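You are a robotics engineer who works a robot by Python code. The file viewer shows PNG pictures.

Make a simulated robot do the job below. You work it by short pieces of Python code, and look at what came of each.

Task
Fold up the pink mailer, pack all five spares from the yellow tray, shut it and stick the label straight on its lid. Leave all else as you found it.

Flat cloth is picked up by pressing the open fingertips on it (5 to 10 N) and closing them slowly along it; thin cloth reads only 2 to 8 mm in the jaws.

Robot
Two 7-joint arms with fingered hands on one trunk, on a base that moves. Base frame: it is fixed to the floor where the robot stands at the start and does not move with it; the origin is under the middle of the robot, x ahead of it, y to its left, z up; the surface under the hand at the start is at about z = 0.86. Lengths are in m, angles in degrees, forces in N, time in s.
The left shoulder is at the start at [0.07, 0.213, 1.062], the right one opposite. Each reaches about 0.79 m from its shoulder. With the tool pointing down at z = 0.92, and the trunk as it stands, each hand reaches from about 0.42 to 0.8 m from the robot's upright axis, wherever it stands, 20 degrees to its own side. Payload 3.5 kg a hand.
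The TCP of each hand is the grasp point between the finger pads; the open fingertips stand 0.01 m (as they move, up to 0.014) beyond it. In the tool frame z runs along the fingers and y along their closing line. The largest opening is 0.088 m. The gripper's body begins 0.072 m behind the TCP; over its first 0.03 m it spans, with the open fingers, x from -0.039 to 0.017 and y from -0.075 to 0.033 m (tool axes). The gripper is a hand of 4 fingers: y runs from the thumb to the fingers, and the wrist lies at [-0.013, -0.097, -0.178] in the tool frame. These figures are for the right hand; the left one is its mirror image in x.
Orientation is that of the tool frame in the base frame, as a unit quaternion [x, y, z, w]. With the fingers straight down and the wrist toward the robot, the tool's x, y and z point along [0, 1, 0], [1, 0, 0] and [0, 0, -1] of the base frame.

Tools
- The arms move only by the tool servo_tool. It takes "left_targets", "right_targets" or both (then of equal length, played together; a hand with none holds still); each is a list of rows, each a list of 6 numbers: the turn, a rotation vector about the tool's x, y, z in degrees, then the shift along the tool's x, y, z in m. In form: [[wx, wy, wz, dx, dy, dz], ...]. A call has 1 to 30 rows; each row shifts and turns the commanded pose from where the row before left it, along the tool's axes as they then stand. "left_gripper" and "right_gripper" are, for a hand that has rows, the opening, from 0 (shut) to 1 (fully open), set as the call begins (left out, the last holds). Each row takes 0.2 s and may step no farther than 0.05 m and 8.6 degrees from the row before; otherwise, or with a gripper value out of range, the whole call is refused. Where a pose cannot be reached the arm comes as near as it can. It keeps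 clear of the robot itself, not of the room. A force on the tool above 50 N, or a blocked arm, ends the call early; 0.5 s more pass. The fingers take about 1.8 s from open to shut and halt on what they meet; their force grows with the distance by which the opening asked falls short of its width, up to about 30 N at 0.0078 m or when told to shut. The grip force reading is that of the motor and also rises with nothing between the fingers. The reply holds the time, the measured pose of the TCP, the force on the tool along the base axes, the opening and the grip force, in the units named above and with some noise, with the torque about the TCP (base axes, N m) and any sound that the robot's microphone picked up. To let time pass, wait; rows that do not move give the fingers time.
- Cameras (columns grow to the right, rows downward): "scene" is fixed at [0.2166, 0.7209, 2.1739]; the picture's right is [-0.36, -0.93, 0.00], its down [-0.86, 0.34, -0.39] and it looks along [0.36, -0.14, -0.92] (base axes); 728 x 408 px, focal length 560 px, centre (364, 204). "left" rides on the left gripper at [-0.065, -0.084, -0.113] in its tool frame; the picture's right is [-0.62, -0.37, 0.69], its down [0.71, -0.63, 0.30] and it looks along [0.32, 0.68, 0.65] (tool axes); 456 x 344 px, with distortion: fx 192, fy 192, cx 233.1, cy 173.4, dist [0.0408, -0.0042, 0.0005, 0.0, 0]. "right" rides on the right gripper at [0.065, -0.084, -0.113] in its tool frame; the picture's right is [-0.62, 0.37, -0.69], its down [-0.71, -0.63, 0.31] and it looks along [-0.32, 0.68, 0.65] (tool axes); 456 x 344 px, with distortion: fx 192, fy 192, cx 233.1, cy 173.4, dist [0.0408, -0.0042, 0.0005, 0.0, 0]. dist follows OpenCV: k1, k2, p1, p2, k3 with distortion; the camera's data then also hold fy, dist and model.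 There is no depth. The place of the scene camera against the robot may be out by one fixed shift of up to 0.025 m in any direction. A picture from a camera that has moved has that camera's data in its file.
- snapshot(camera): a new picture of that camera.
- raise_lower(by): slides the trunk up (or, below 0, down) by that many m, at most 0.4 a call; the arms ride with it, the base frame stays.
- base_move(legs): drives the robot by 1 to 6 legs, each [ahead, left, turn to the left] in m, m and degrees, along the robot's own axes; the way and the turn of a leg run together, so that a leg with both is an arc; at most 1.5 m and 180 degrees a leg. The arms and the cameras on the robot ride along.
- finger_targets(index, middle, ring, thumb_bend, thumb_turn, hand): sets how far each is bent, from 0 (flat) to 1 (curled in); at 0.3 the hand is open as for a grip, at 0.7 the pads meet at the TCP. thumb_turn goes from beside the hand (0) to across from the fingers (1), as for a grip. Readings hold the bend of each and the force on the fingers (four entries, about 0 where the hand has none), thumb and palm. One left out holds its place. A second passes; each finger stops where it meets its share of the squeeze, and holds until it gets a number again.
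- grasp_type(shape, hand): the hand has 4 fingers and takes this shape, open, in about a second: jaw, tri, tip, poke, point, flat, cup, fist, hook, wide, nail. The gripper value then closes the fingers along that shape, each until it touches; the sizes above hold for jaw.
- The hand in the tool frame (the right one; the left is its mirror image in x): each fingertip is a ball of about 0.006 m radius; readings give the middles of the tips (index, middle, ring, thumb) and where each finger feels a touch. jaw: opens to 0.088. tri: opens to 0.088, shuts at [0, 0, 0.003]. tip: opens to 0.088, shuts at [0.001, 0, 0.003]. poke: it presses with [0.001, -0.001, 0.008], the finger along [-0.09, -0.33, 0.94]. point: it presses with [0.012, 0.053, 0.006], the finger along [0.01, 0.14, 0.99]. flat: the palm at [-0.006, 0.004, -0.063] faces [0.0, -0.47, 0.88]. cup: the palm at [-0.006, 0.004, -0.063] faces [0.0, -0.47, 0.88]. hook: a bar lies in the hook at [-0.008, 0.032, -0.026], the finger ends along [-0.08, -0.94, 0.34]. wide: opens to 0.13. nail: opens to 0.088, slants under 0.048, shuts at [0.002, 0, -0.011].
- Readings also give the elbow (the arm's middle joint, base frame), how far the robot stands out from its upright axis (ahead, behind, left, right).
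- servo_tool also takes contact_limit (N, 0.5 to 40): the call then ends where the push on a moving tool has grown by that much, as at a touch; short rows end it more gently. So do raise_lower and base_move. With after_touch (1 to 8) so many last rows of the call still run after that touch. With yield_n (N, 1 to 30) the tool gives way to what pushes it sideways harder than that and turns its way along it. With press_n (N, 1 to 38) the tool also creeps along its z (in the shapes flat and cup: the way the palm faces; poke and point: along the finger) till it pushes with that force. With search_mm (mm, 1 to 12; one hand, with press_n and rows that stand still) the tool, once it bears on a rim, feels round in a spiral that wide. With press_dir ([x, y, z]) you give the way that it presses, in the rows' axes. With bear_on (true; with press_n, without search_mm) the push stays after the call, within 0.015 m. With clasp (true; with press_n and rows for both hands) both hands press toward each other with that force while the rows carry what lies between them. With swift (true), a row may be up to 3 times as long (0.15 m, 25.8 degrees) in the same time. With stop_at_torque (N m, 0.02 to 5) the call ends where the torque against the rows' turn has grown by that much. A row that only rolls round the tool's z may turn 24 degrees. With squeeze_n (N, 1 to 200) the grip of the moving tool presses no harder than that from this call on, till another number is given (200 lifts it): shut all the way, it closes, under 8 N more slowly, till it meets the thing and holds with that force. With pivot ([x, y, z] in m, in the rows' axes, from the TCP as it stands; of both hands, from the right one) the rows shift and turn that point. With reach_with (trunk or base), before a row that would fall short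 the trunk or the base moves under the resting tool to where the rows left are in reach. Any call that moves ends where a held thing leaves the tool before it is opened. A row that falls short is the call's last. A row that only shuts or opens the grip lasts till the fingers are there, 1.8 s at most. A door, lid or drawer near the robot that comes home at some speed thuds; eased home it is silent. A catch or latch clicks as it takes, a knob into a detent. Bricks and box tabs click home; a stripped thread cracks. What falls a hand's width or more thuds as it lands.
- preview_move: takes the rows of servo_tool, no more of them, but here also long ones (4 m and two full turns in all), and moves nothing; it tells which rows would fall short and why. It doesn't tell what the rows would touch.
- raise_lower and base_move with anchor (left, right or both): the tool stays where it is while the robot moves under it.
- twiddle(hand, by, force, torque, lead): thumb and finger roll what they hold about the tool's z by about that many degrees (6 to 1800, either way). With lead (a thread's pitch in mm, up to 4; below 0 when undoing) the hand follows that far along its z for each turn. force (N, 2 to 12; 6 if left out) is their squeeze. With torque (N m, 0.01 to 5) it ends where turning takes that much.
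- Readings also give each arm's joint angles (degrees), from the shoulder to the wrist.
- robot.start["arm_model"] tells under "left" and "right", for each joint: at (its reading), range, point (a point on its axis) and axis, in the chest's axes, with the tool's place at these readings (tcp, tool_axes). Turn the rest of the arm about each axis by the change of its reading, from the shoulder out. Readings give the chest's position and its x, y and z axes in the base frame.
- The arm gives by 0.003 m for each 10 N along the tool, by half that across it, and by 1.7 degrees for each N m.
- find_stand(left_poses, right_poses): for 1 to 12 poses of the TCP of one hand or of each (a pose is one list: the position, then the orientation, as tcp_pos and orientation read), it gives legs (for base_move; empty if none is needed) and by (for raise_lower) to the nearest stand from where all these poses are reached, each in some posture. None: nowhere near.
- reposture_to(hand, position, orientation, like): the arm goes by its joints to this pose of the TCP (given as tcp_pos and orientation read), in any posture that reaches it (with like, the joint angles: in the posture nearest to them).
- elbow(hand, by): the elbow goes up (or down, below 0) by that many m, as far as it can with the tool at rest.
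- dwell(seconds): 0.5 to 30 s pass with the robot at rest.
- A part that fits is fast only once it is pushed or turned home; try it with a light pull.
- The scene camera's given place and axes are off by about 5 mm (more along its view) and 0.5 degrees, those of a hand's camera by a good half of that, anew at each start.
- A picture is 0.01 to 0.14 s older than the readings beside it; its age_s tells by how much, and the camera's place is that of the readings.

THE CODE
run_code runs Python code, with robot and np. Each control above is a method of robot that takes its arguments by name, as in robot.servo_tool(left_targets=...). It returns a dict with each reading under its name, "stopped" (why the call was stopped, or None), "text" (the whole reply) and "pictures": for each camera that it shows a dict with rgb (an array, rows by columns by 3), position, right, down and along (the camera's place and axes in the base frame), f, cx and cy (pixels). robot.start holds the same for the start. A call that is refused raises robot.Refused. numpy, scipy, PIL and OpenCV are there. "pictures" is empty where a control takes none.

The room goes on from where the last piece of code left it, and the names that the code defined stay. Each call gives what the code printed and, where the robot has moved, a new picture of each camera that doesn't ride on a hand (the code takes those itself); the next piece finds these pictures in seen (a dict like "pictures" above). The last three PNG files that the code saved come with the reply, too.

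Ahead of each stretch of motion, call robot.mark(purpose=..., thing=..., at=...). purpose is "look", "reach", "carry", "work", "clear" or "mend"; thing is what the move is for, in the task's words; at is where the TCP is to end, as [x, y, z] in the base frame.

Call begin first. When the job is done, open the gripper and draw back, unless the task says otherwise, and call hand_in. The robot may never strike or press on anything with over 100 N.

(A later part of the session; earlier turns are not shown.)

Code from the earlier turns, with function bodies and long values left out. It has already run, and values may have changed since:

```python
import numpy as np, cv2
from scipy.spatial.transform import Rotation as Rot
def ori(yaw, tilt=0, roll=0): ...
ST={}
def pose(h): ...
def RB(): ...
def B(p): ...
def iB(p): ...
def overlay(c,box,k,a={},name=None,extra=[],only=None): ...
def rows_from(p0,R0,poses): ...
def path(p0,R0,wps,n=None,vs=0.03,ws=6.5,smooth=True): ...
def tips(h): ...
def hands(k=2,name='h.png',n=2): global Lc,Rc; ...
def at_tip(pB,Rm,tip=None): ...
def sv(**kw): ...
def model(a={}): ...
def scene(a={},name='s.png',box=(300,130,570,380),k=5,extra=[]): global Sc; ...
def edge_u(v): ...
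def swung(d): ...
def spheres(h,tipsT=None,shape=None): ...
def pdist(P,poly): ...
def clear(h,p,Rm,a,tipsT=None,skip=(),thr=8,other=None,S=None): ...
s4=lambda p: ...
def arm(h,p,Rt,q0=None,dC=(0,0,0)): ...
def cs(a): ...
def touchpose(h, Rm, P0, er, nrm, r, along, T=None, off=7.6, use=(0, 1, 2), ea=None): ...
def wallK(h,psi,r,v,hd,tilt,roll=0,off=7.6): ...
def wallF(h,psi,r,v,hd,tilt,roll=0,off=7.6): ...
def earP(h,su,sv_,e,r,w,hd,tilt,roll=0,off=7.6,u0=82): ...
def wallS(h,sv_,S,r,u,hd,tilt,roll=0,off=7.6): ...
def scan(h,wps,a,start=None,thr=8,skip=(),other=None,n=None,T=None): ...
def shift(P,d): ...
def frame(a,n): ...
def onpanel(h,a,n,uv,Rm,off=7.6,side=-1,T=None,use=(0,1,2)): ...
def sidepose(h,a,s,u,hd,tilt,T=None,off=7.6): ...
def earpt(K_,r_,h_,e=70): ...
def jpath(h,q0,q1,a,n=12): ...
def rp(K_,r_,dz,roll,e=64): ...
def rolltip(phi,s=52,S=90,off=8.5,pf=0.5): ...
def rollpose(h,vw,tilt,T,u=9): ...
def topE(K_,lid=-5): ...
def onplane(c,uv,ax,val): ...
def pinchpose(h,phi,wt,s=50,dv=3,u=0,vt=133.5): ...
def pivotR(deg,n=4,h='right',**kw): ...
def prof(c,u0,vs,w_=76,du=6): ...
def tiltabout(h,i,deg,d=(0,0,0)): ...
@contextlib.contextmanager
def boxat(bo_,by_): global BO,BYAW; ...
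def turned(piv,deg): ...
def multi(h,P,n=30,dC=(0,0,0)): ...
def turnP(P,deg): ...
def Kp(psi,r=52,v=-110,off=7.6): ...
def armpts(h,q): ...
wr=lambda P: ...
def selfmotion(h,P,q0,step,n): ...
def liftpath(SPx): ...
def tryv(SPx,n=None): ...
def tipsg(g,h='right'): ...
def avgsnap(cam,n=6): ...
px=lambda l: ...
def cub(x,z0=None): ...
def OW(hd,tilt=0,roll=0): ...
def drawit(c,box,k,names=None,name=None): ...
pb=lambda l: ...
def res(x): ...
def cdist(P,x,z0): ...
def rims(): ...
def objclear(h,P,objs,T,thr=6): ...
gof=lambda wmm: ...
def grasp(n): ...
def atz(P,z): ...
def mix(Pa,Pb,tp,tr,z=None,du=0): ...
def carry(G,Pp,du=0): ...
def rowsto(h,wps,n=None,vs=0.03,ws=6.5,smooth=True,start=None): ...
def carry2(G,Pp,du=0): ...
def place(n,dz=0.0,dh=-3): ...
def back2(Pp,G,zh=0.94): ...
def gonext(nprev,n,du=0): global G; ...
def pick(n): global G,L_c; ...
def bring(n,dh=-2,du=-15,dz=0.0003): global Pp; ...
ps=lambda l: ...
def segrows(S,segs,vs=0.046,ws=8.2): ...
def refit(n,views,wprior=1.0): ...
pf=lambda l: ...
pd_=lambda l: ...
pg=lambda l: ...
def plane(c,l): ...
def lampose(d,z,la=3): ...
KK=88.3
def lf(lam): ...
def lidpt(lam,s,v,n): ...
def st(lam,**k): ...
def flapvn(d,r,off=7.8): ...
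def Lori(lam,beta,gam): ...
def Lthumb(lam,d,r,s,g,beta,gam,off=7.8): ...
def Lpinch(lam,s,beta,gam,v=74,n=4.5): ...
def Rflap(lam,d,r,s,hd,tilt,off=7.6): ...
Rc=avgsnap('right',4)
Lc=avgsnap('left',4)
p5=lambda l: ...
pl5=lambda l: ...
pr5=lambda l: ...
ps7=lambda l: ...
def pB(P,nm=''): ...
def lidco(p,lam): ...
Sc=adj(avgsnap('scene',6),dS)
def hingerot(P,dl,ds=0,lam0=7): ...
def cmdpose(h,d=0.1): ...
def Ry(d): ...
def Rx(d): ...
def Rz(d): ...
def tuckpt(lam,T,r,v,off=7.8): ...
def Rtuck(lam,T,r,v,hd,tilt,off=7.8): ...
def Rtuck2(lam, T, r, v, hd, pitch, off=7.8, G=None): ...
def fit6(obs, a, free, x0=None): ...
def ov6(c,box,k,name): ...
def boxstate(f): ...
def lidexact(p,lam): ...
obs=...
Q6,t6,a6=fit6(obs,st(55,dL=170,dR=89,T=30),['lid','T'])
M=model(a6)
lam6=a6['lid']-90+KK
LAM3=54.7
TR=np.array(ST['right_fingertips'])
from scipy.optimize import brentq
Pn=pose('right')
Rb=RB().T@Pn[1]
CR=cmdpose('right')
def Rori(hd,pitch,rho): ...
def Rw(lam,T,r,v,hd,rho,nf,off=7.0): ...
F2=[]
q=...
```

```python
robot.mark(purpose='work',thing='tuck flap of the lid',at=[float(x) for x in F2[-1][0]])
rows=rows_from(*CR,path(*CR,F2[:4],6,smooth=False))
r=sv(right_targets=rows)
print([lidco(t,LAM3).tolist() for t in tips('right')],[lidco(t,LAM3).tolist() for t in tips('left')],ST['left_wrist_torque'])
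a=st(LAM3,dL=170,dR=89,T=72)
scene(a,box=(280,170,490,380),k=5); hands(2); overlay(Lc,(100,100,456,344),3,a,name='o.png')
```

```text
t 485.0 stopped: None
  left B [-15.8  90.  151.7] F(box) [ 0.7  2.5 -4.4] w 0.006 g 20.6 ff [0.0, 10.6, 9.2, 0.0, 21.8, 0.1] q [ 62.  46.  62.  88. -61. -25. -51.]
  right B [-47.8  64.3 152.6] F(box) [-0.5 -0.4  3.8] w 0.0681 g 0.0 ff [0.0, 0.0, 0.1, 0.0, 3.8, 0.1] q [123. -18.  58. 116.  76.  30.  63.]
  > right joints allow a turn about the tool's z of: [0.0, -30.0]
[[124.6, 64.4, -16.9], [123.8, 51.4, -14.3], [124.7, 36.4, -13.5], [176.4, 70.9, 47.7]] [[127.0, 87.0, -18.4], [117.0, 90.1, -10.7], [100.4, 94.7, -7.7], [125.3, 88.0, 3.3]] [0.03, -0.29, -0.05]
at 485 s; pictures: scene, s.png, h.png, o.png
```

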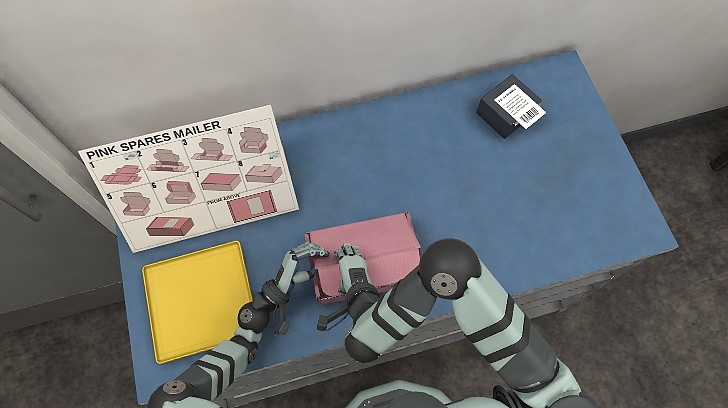

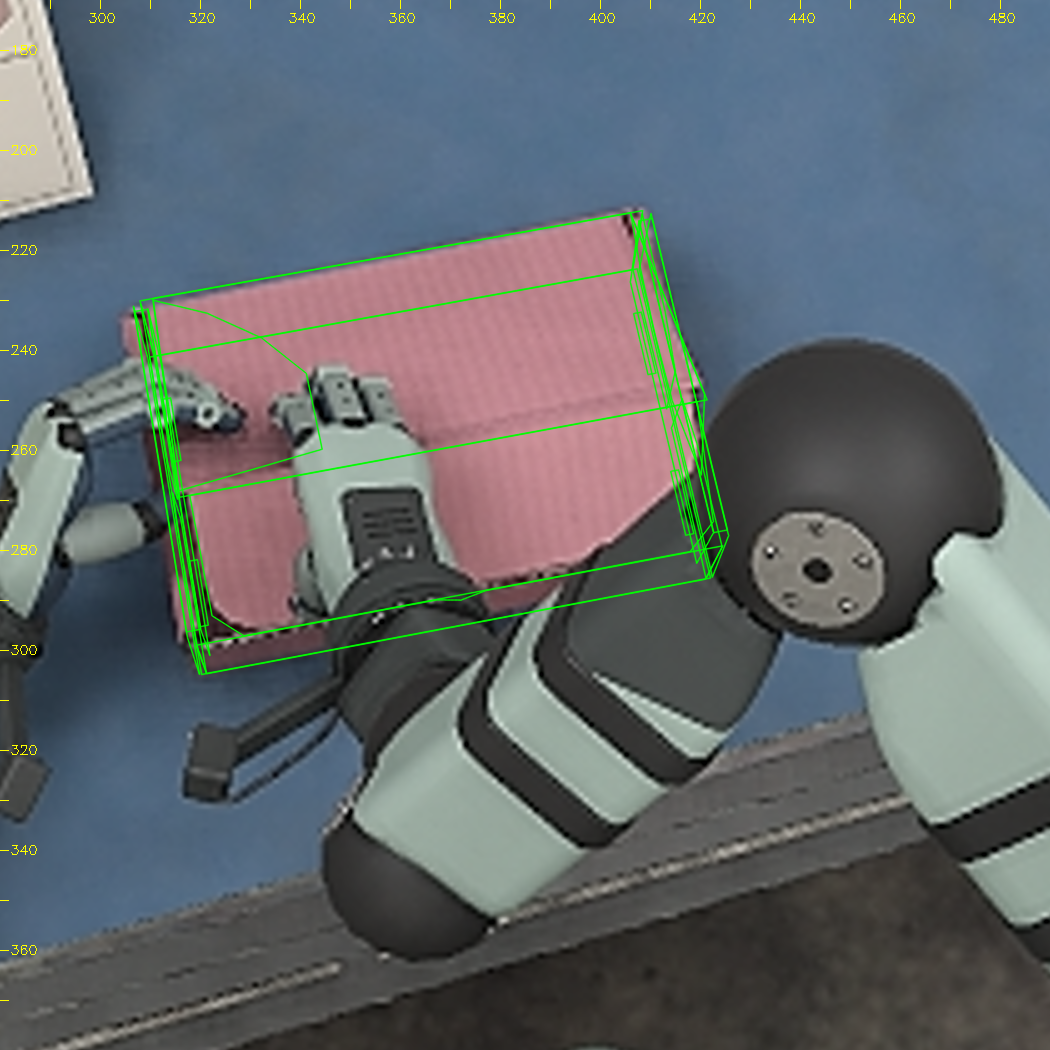

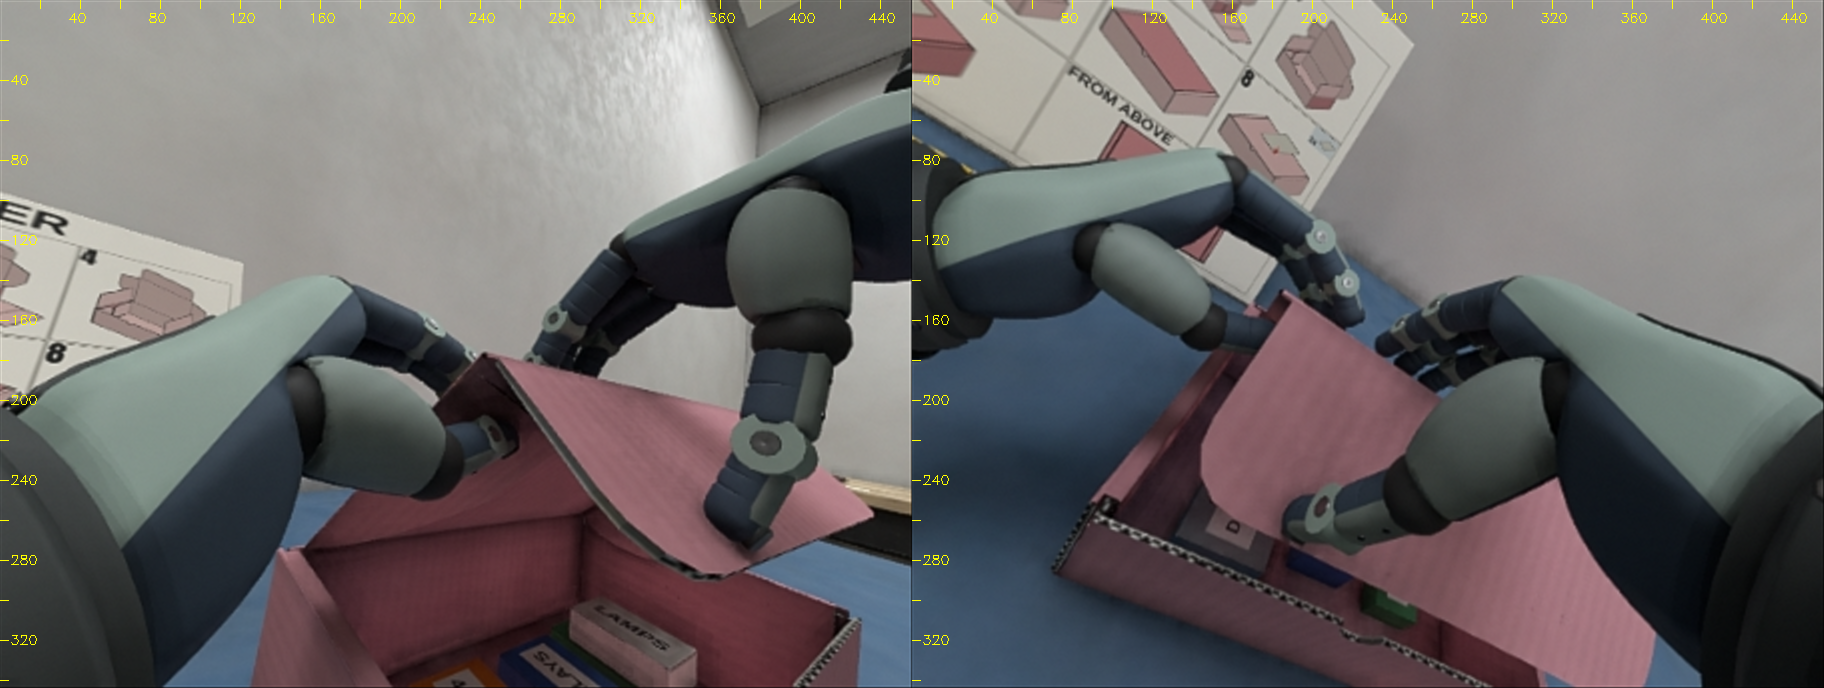

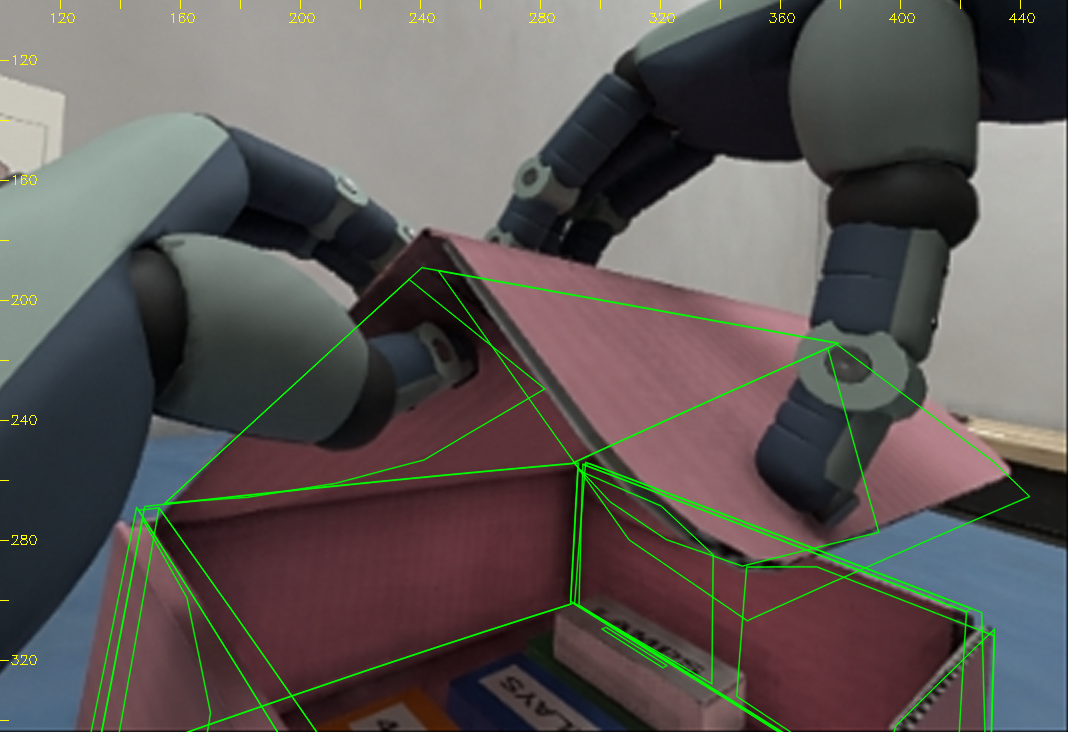

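```python
LAM3=52.0
print([lidco(t,LAM3).tolist() for t in tips('right')],[lidco(t,LAM3).tolist() for t in tips('left')])
F3=[]; q=None
for T,r_,v,hd,rho,nf in [(84,55,69,-6,12,-12),(93,52,68,-5.5,12,-11.5),(101,48,67,-5,11,-10.5),(108,46,66,-4,10,-7.0)]:
    P,p=Rw(LAM3,T,r_,v,hd,rho,nf); F3.append(P); Tp=iB(P[0]+TR@P[1].T)
    print(T,round(p,1),np.round(iB(P[0])),[lidco(t,LAM3).round().tolist() for t in Tp],clear('right',*P,st(LAM3,dL=170,dR=89,T=T),tipsT=TR,thr=4,other=('left',*pose('left'))))
CR=cmdpose('right'); rows=rows_from(*CR,path(*CR,F3,6,smooth=False))
t=robot.preview_move(right_targets=rows)['text']; assert 'every row is in reach' in t,t
r=sv(right_targets=rows)
print([lidco(t,LAM3).tolist() for t in tips('right')],[lidco(t,LAM3).tolist() for t in tips('left')],ST['left_wrist_torque'])
a=st(LAM3,dL=170,dR=89,T=105)
scene(a,box=(280,170,490,380),k=5); hands(2); overlay(Lc,(100,100,456,344),3,a,name='o.png')
```

```text
[[125.2, 64.4, -11.0], [124.3, 51.4, -8.4], [125.2, 36.4, -7.6], [173.9, 70.9, 56.0]] [[127.7, 87.0, -12.4], [117.3, 90.1, -5.2], [100.7, 94.7, -2.9], [125.1, 88.0, 9.2]]
84 21.9 [-44.  66. 153.] [[125.0, 66.0, -15.0], [124.0, 53.0, -13.0], [124.0, 38.0, -12.0], [166.0, 69.0, 54.0]] {'T:th': 0, 'hand:f0/f0': 8}
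93 18.7 [-36.  65. 147.] [[113.0, 66.0, -14.0], [112.0, 53.0, -12.0], [112.0, 38.0, -12.0], [158.0, 68.0, 52.0]] {'T:th': 0, 'hand:f0/f0': 12}
101 12.3 [-27.  64. 142.] [[99.0, 66.0, -13.0], [98.0, 53.0, -11.0], [99.0, 38.0, -10.0], [151.0, 67.0, 48.0]] {'lid:f1': 4, 'lid:f2': 3, 'T:th': 0, 'hand:f0/f2': 18}
108 5.4 [-20.  64. 136.] [[87.0, 66.0, -9.0], [87.0, 53.0, -7.0], [88.0, 38.0, -7.0], [146.0, 66.0, 46.0]] {'lid:f0': 2, 'lid:f1': 0, 'lid:f2': 0, 'T:th': 0, 'hand:f0/f2': 20}
t 487.1 stopped: None
  left B [-14.8  90.  152.5] F(box) [ 4.6  0.2 -0.3] w 0.0054 g 21.4 ff [0.0, 12.5, 10.9, 0.0, 20.1, 0.2] q [ 63.  46.  62.  88. -61. -25. -51.]
  right B [-20.4  64.3 135.6] F(box) [-2.8 -0.   4.4] w 0.0713 g 5.3 ff [0.3, 2.6, 1.5, 0.0, 3.9, 0.0] q [119.  -7.  59. 107.  64.  23.  36.]
  > right joints allow a turn about the tool's z of: [50.0, -210.0]
[[88.6, 66.9, -7.7], [85.9, 53.5, -7.2], [86.5, 39.0, -8.1], [149.3, 68.0, 47.6]] [[127.1, 86.6, -14.2], [118.7, 89.0, -7.0], [100.3, 95.1, -5.8], [124.1, 88.0, 6.0]] [-0.01, -0.33, -0.02]
at 487 s; pictures: scene, s.png, h.png, o.png
```

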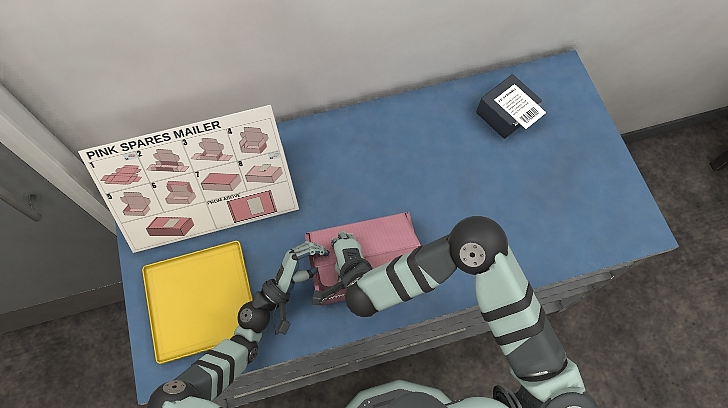

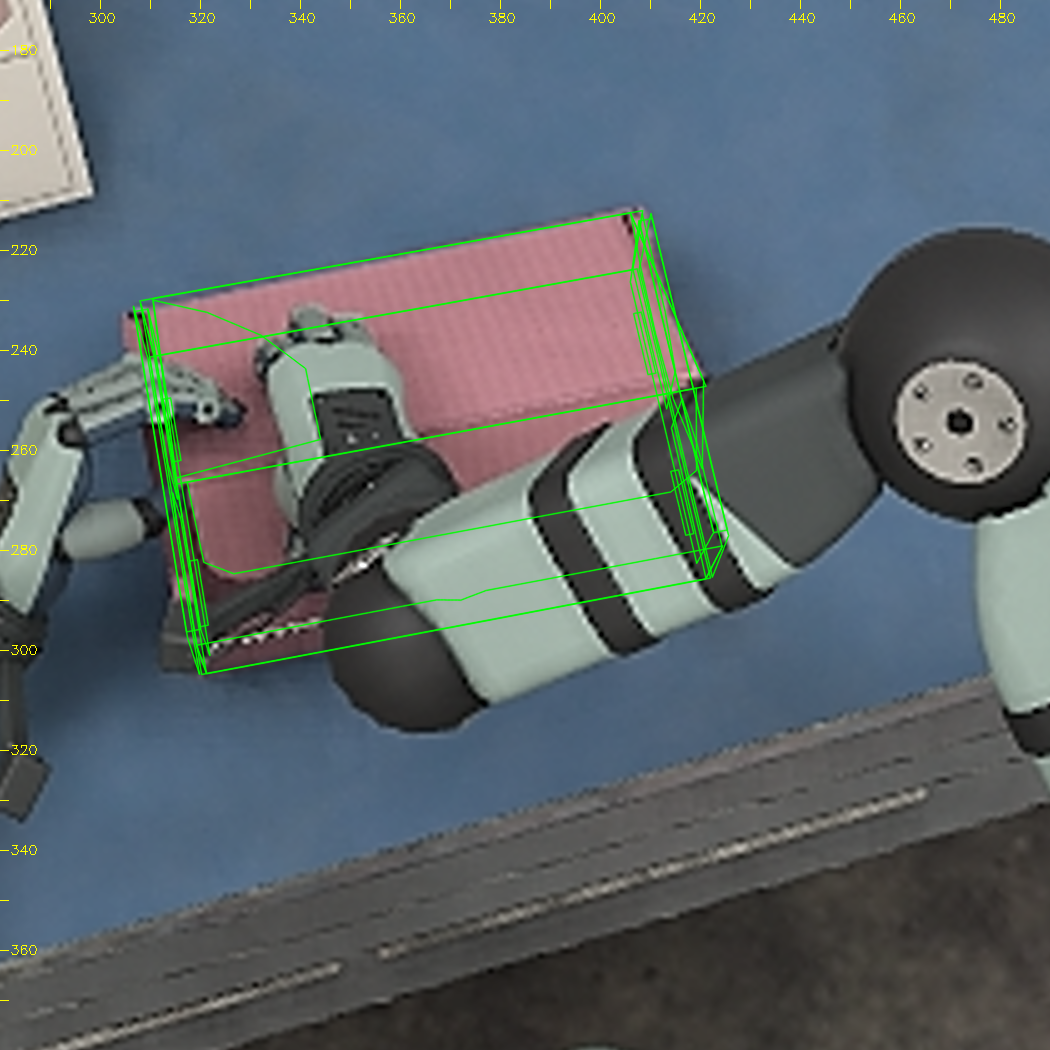

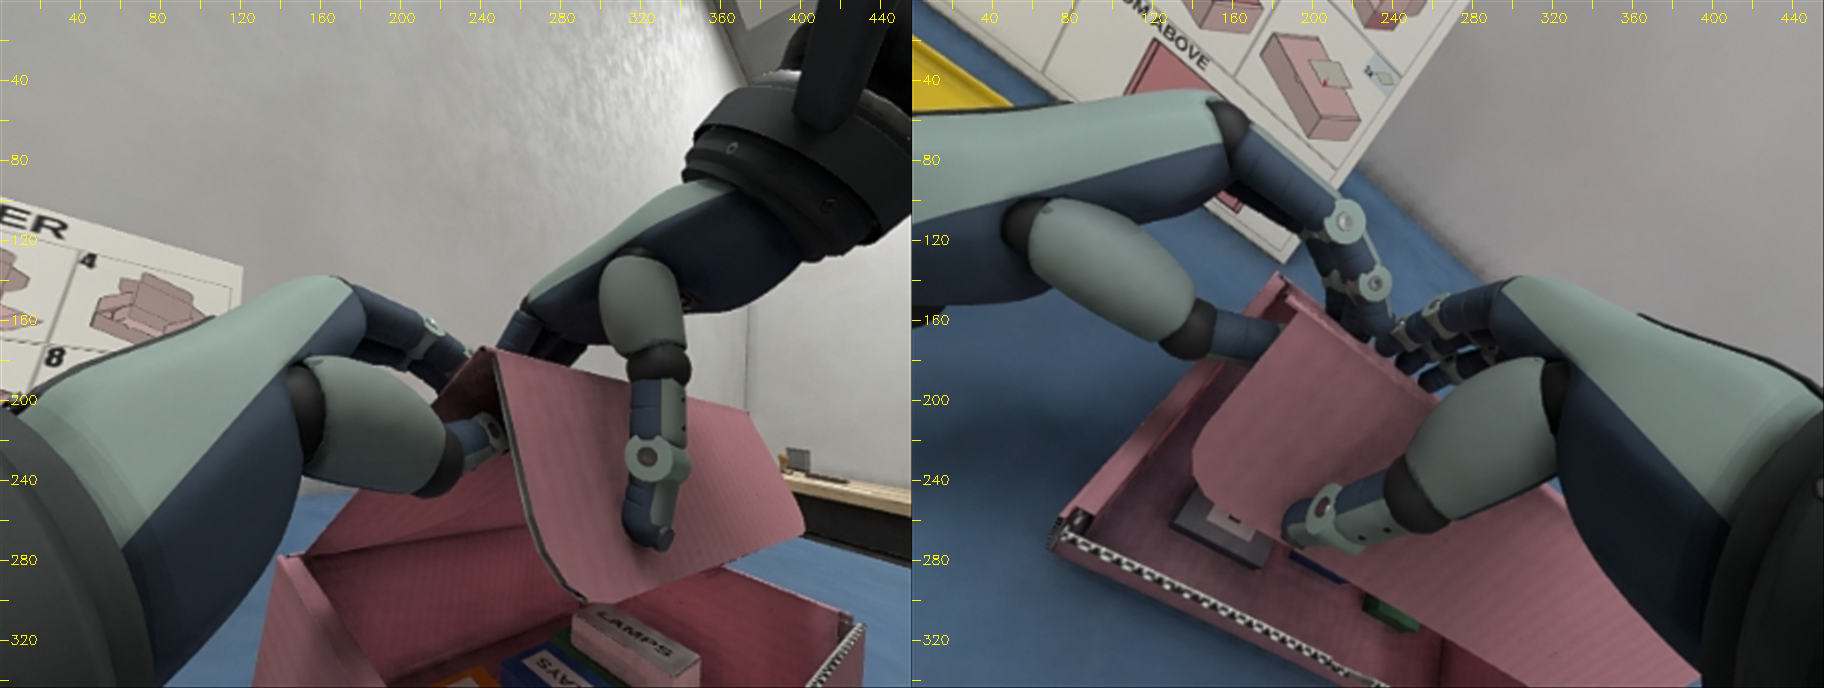

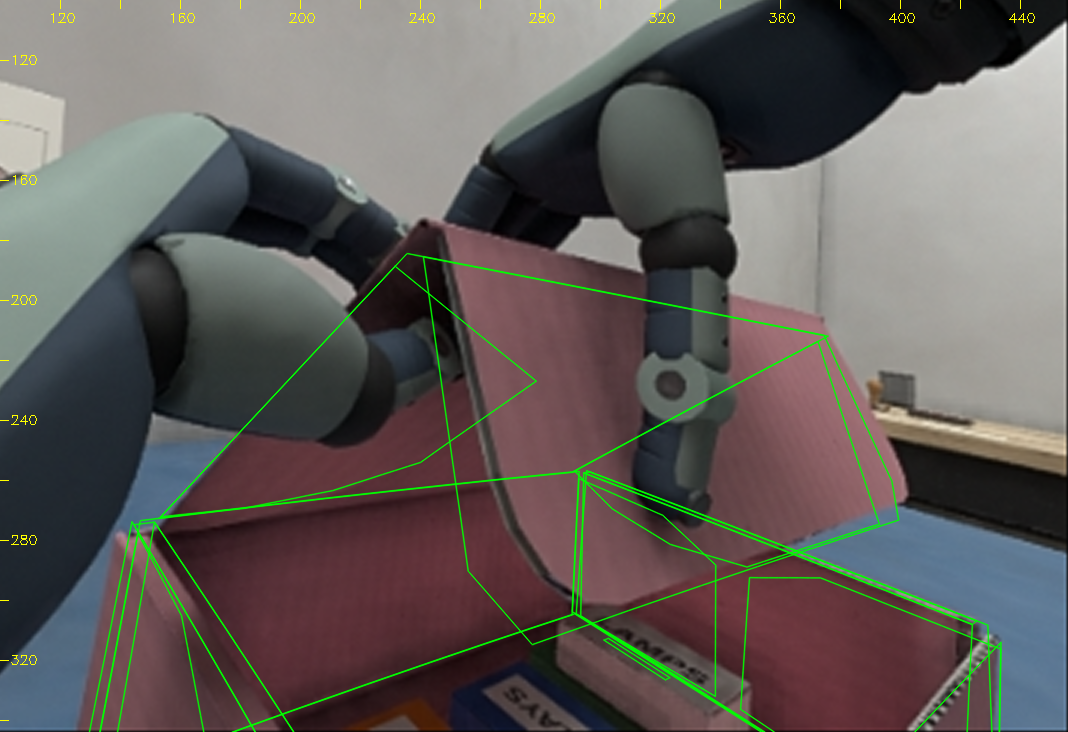

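```python
LAM3=51.0
PL=pose('left'); print(lidco(iB(PL[0]),LAM3),[lidco(t,LAM3).tolist() for t in tips('right')])
GL=0.45; TLg=tipsg(GL,'left'); c0=lidexact(iB(PL[0]),LAM3)
def Lat(s,v,n): return (B(lidpt(LAM3,s,v,n)),PL[1])
PLs=[Lat(c0[0],c0[1],c0[2]),Lat(c0[0]-2,c0[1]+1,c0[2]+1),Lat(c0[0]-7,c0[1]+4,c0[2]+2),Lat(c0[0]-12,c0[1]+12,c0[2]+3),Lat(c0[0]-14,c0[1]+24,c0[2]+4),Lat(c0[0]-15,c0[1]+38,c0[2]+3),Lat(c0[0]-14,c0[1]+55,c0[2]),Lat(c0[0]-10,c0[1]+72,c0[2]-5),Lat(c0[0]-8,c0[1]+80,c0[2]-8)]
for i,P in enumerate(PLs):
    g=min(GL,0.04+(i+1)*0.11); Tg=tipsg(g,'left'); th=lidexact(iB(P[0]+P[1]@Tg[3]),LAM3)
    d=np.degrees(np.arctan2(th[2],th[1]-116.4))+np.degrees(np.arcsin(min(1,7.8/np.hypot(th[2],th[1]-116.4))))
    q,e,er,mg,Pt=arm('left',*P)
    print(i,round(g,2),np.round(th),round(d),clear('left',*P,st(LAM3,dL=max(89,d),dR=89,T=103),tipsT=Tg,thr=9,other=('right',*pose('right'))),np.round(Pt[4:6]).tolist())
CL=cmdpose('left'); print(np.round((CL[0]-PL[0])@RB()*1000,1)); rowsL=rows_from(*CL,PLs); print(robot.preview_move(left_targets=rowsL)['text'])
```

```text
[125.1  90.    2.1] [[88.7, 66.9, -6.2], [86.0, 53.5, -5.7], [86.6, 39.0, -6.6], [148.4, 68.0, 50.2]]
0 0.15 [127.  88.  18.] 161 {'lid:f0': 8, 'lid:f1': 6, 'lid:f2': 3, 'T:th': 4, 'dL:th': 0, 'hand:f1/f0': 16} [[-163.0, 300.0, 90.0], [-100.0, 267.0, 100.0]]
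1 0.26 [127.  89.  26.] 148 {'T:th': 5, 'dL:th': 0, 'hand:f1/f0': 15} [[-162.0, 301.0, 88.0], [-99.0, 268.0, 98.0]]
2 0.37 [123.  91.  34.] 136 {'T:th': 9, 'dL:th': 0, 'hand:f1/f0': 17} [[-160.0, 303.0, 84.0], [-96.0, 271.0, 94.0]]
3 0.45 [119.  99.  41.] 123 {'dL:th': 0, 'hand:f0/f0': 25} [[-157.0, 309.0, 80.0], [-92.0, 279.0, 90.0]]
4 0.45 [117. 111.  42.] 107 {'dL:th': 0} [[-157.0, 318.0, 77.0], [-91.0, 291.0, 88.0]]
5 0.45 [116. 125.  41.] 88 {'dL:th': 1} [[-157.0, 330.0, 77.0], [-90.0, 305.0, 89.0]]
6 0.45 [117. 142.  38.] 65 {} [[-157.0, 344.0, 79.0], [-89.0, 322.0, 92.0]]
7 0.45 [121. 159.  33.] 45 {} [[-157.0, 358.0, 85.0], [-89.0, 339.0, 98.0]]
8 0.45 [123. 167.  30.] 38 {} [[-157.0, 365.0, 88.0], [-89.0, 347.0, 102.0]]
[-0.6 -0.7 -0.6]
every row is in reach
left fingertips at the last pose, as now bent (base frame): [[0.599, 0.727, 1.029], [0.602, 0.729, 1.018], [0.617, 0.732, 1.006], [0.589, 0.731, 1.012]]
at 487 s; pictures: scene
```

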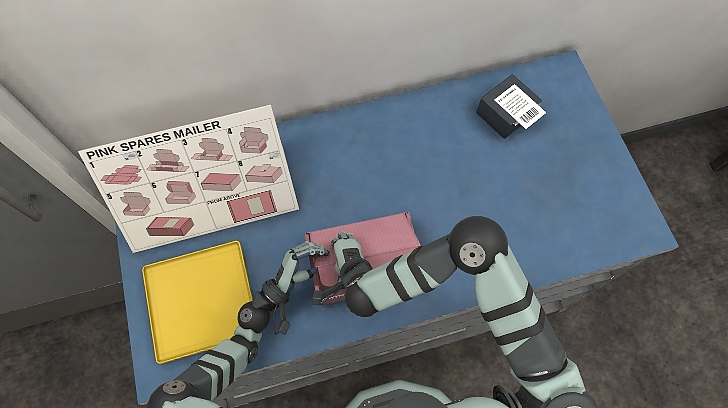

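```python
robot.mark(purpose='clear',thing='left dust flap and lid',at=[float(x) for x in PLs[-1][0]])
r=sv(left_targets=rowsL,left_gripper=GL,squeeze_n=200)
print([lidco(t,LAM3).tolist() for t in tips('right')])
a=st(LAM3,dL=89,dR=89,T=102)
scene(a,box=(280,170,490,380),k=5); hands(2); overlay(Lc,(150,100,456,344),4,a,name='o.png')
```

```text
t 489.6 stopped: None
  left B [ -3.6 170.5 155.2] F(box) [-0.8 -0.4  0.4] w 0.0583 g 0.0 ff [0.0, 0.1, 0.0, 0.0, 0.0, 0.1] q [ 59.  51.  68.  77. -64. -36. -38.]
  right B [-20.6  64.9 137.2] F(box) [-2.9  0.6  2.8] w 0.0681 g 1.1 ff [0.1, 1.9, 1.0, 0.1, 2.8, 0.1] q [118.  -7.  59. 107.  63.  23.  35.]
  > left joints allow a turn about the tool's z of: [20.0, -210.0]
[[89.6, 67.8, -7.8], [88.1, 54.3, -6.0], [88.4, 39.6, -6.4], [150.3, 68.2, 50.2]]
at 490 s; pictures: scene, s.png, h.png, o.png
```

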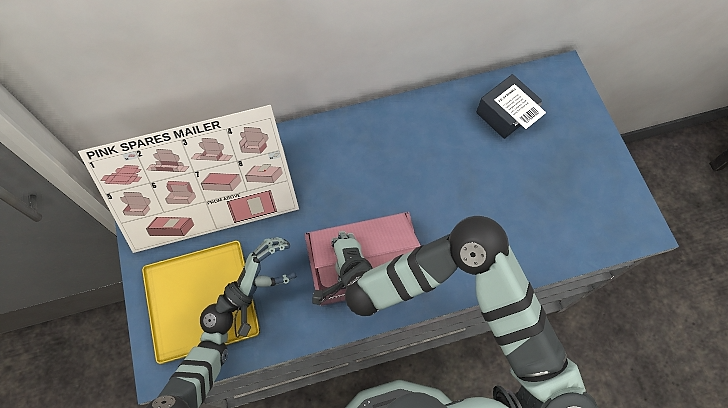

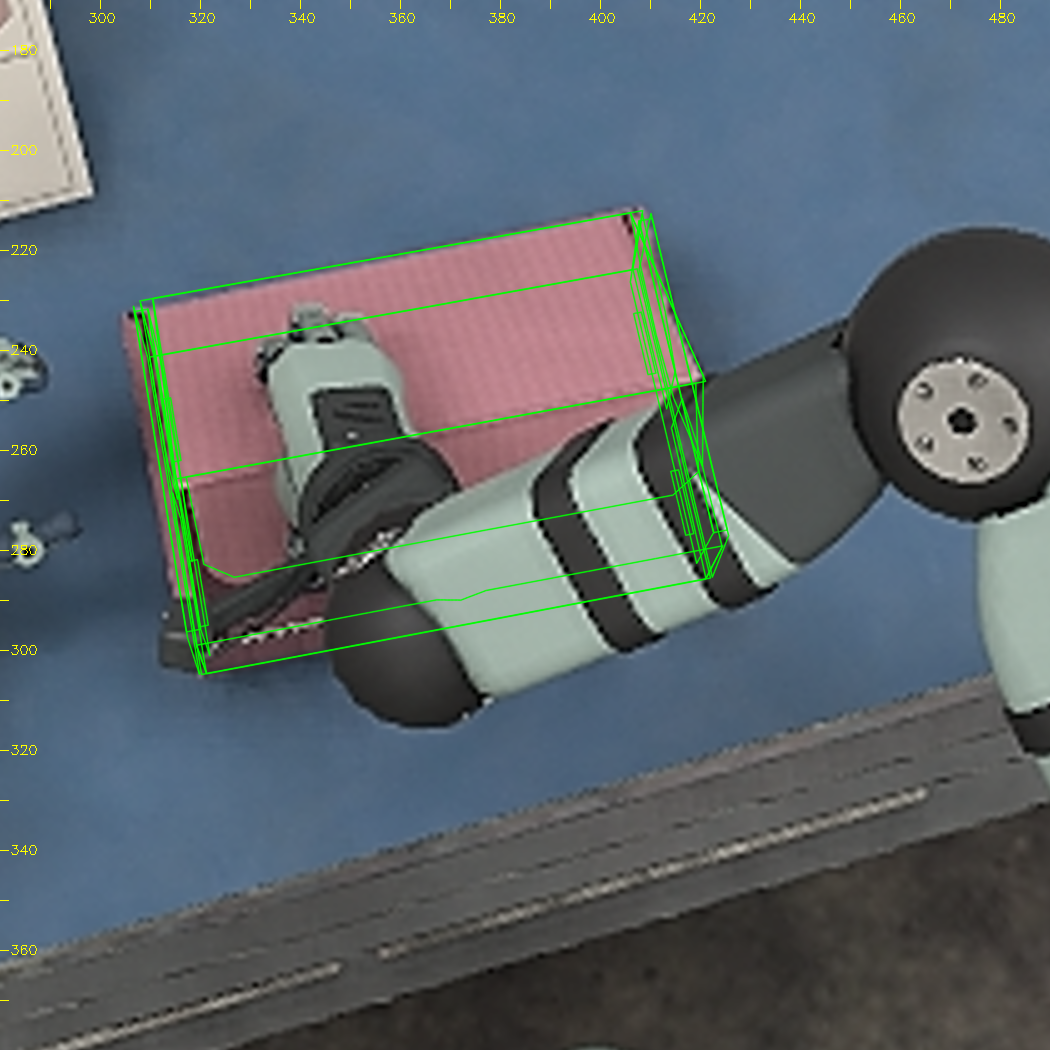

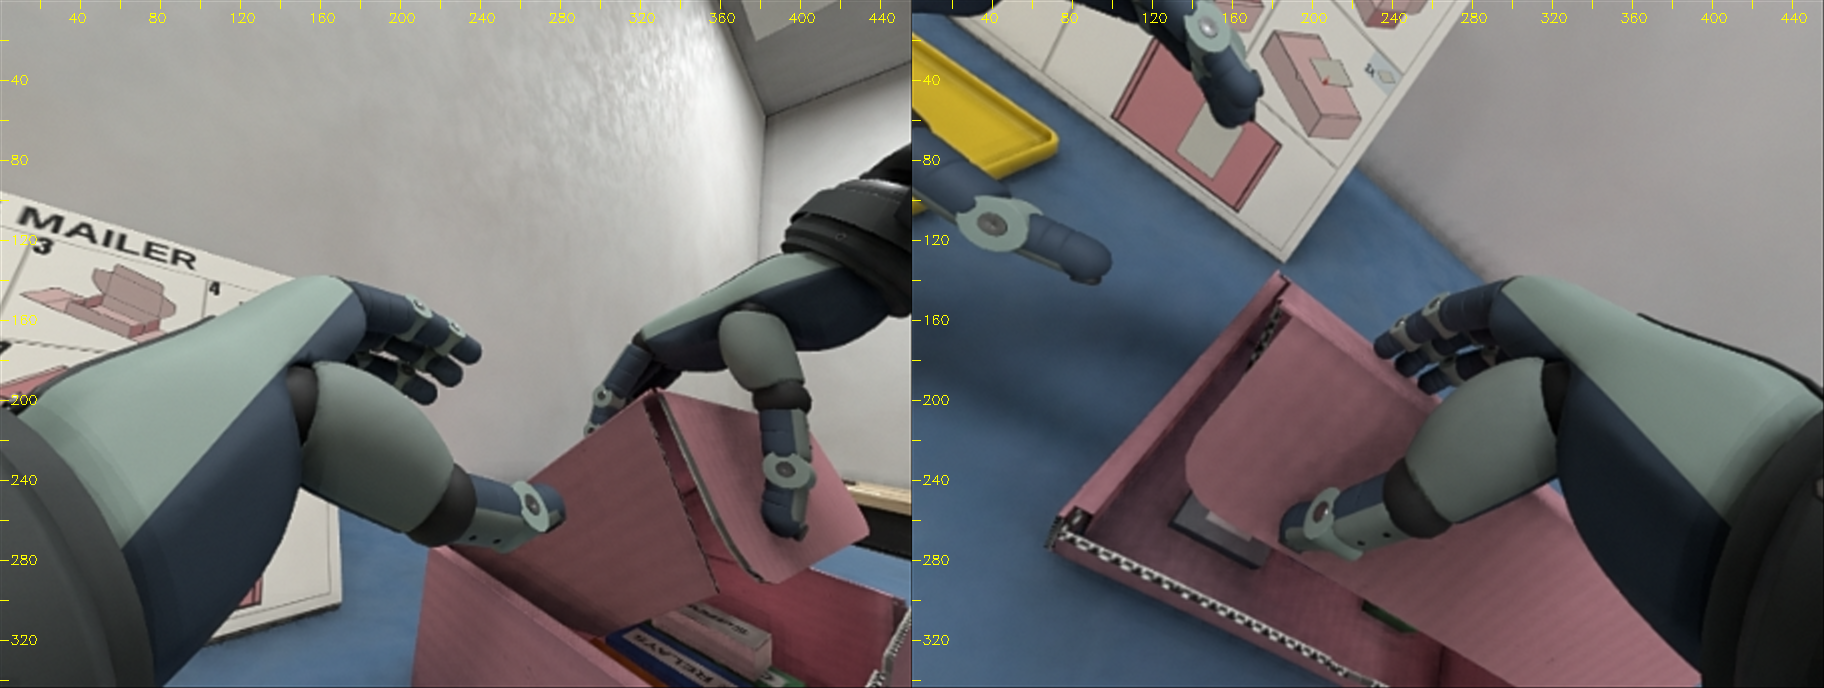

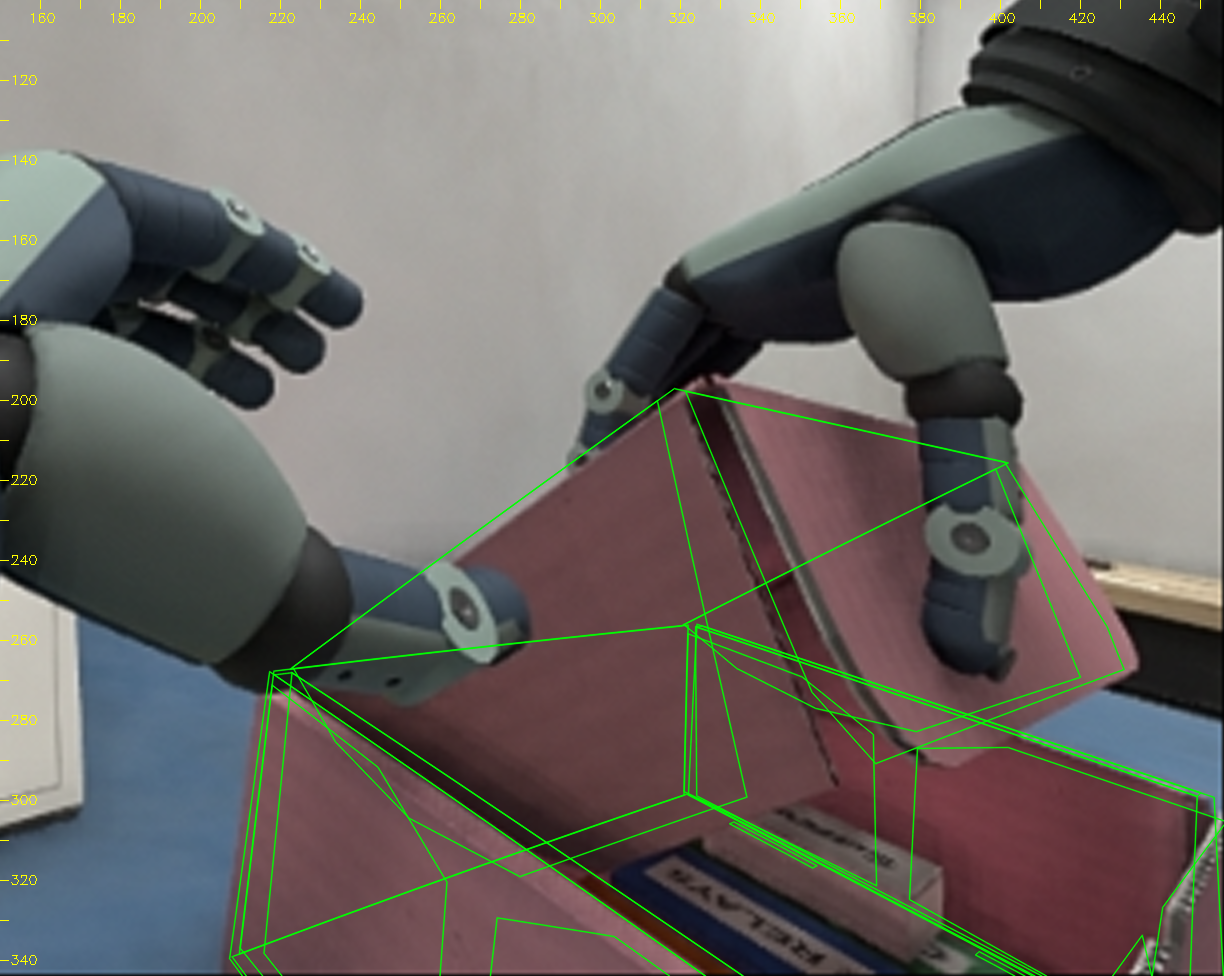

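```python
obs=[(Sc,'SL',2,(305,232.5)),(Sc,'lid',0,(405.3,212.5)),(Sc,'SR',2,(409,212)),(Sc,'lid',1,(420.5,246)),(Sc,'lid',2,(315,266.5)),
     (Lc,'lid',2,(326,194)),(Lc,'lid',1,(403,214)),(Lc,'dL',4,(359,296)),(Lc,'T',2,(432,268)),(Lc,'T',3,(384,291)),(Lc,'SL',2,(215,273)),(Rc,'SL',0,(68,272)),(Rc,'SL',2,(183,135)),(Rc,'T',3,(156,256))]
Q6,t6,a6=fit6(obs,st(51,dL=100,dR=89,T=102),['lid','T','dL']); print('lam',a6['lid']-90+KK)
PR=pose('right'); CR=cmdpose('right'); print('cmd-meas',np.round((CR[0]-PR[0])@RB()*1000,1),np.round(np.degrees(Rot.from_matrix(PR[1].T@CR[1]).as_rotvec()),1))
TR=np.array(ST['right_fingertips'])
def rotabout(P,c,ax,deg):
    Q=Rot.from_rotvec(np.array(ax)/np.linalg.norm(ax)*np.radians(deg)).as_matrix(); return (c+Q@(P[0]-c),Q@P[1])
def lower(dl,roll,rel=0,base=None):
    P=CR if base is None else base
    Tp=P[0]+TR@P[1].T; P=rotabout(P,Tp[2],Tp[2]-Tp[3],roll)
    P=rotabout(P,Tp[2],RB()@np.array([0,1.,0]),rel)
    return hingerot(P,dl)
for roll in (0,8,16):
    Ps=[lower(17*f,roll*f) for f in (0.2,0.4,0.6,0.8,1.0)]+[lower(24,roll,16),lower(31,roll*0.6,31),lower(39,roll*0.3,47)]
    print(roll,robot.preview_move(right_targets=rows_from(*CR,Ps))['text'].split('\n')[0])
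    for P,l in zip(Ps[4:],(68,75,82,90)):
        Tp=iB(P[0]+TR@P[1].T); print('   ',l,np.round(Tp[3]),[lidco(t,l).round().tolist() for t in Tp])
```

```text
shift [ 6.9  2.9 -9.7] rot [ 1.  -7.3  1.7] {'lid': 45.1, 'T': 100.9, 'dL': 100.6} res [0.4, 1.6, -1.0, 0.4, -0.6, 1.0, 0.9, -0.1, 1.1, 1.6, 1.3, 0.6, -1.6, 2.2, -4.2, -1.3, 0.5, -0.6, -1.1, -0.2, 3.2, -4.3, 1.3, 1.2, -1.4, 2.3, -20.9, -0.1]
lam 43.418065646446436
cmd-meas [ 0.2 -1.4 -1.2] [-0.2  0.2  0.2]
0 every row is in reach
    68 [-74.  67.  84.] [[89.0, 66.0, -7.0], [87.0, 53.0, -5.0], [88.0, 38.0, -6.0], [149.0, 67.0, 51.0]]
    75 [-81.  67.  87.] [[88.0, 66.0, -7.0], [87.0, 53.0, -5.0], [88.0, 38.0, -6.0], [162.0, 67.0, 32.0]]
    82 [-86.  67.  88.] [[88.0, 66.0, -8.0], [88.0, 53.0, -5.0], [88.0, 38.0, -6.0], [170.0, 67.0, 11.0]]
    90 [-87.  67.  88.] [[87.0, 66.0, -8.0], [88.0, 53.0, -5.0], [88.0, 38.0, -6.0], [171.0, 67.0, -12.0]]
8 every row is in reach
    68 [-74.  67.  84.] [[91.0, 66.0, -10.0], [89.0, 53.0, -7.0], [88.0, 38.0, -6.0], [149.0, 67.0, 51.0]]
    75 [-81.  67.  87.] [[90.0, 66.0, -11.0], [88.0, 53.0, -7.0], [88.0, 38.0, -6.0], [162.0, 67.0, 32.0]]
    82 [-86.  67.  88.] [[88.0, 66.0, -10.0], [88.0, 53.0, -6.0], [88.0, 38.0, -6.0], [170.0, 67.0, 11.0]]
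    90 [-87.  67.  88.] [[87.0, 66.0, -9.0], [88.0, 53.0, -6.0], [88.0, 38.0, -6.0], [171.0, 67.0, -12.0]]
16 every row is in reach
    68 [-74.  67.  84.] [[94.0, 65.0, -12.0], [90.0, 52.0, -8.0], [88.0, 38.0, -6.0], [149.0, 67.0, 51.0]]
    75 [-81.  67.  87.] [[92.0, 65.0, -14.0], [89.0, 52.0, -8.0], [88.0, 38.0, -6.0], [162.0, 67.0, 32.0]]
    82 [-86.  67.  88.] [[89.0, 66.0, -12.0], [88.0, 53.0, -7.0], [88.0, 38.0, -6.0], [170.0, 67.0, 11.0]]
    90 [-87.  67.  88.] [[87.0, 66.0, -10.0], [88.0, 53.0, -6.0], [88.0, 38.0, -6.0], [171.0, 67.0, -12.0]]
at 490 s; pictures: scene
```

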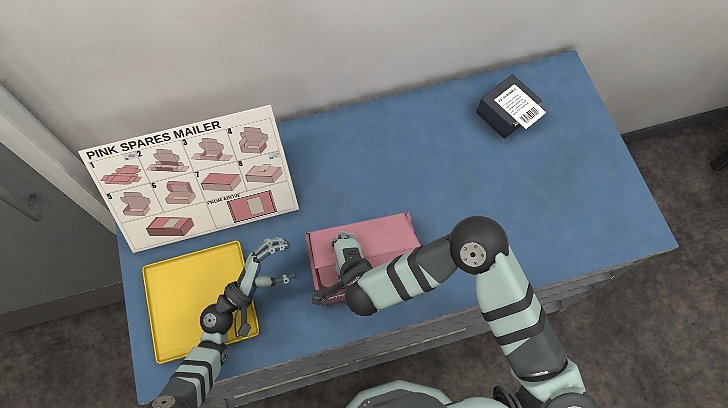

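```python
Ps=[lower(17.5*f,4*f) for f in (0.08,0.24,0.44,0.64,0.84,0.95,1.0)]
robot.mark(purpose='work',thing='lid of the pink mailer',at=[float(x) for x in Ps[-1][0]])
r=sv(right_targets=rows_from(*CR,Ps))
LAM4=68.5; print([lidco(t,LAM4).tolist() for t in tips('right')])
a=st(LAM4,dL=100,dR=89,T=101)
scene(a,box=(280,170,490,380),k=5); hands(2); overlay(Lc,(200,150,456,344),4,a,name='o.png')
```

```text
t 491.5 stopped: None
  left B [ -3.6 169.6 154. ] F(box) [-0.2  0.7 -1.4] w 0.0583 g 0.0 ff [0.0, 0.1, 0.1, 0.1, 0.0, 0.0] q [ 59.  51.  68.  77. -64. -36. -38.]
  right B [-35.   63.5 102.9] F(box) [-2.  -0.8  2.6] w 0.0695 g 3.0 ff [0.1, 0.8, 1.5, 0.1, 3.0, 0.0] q [110. -22.  50. 111.  83.  46.  68.]
  > right joints allow a turn about the tool's z of: [0.0, -20.0]
[[90.9, 66.4, -8.3], [88.8, 53.1, -5.8], [89.1, 38.5, -5.0], [150.3, 67.3, 50.9]]
at 492 s; pictures: scene, s.png, h.png, o.png
```

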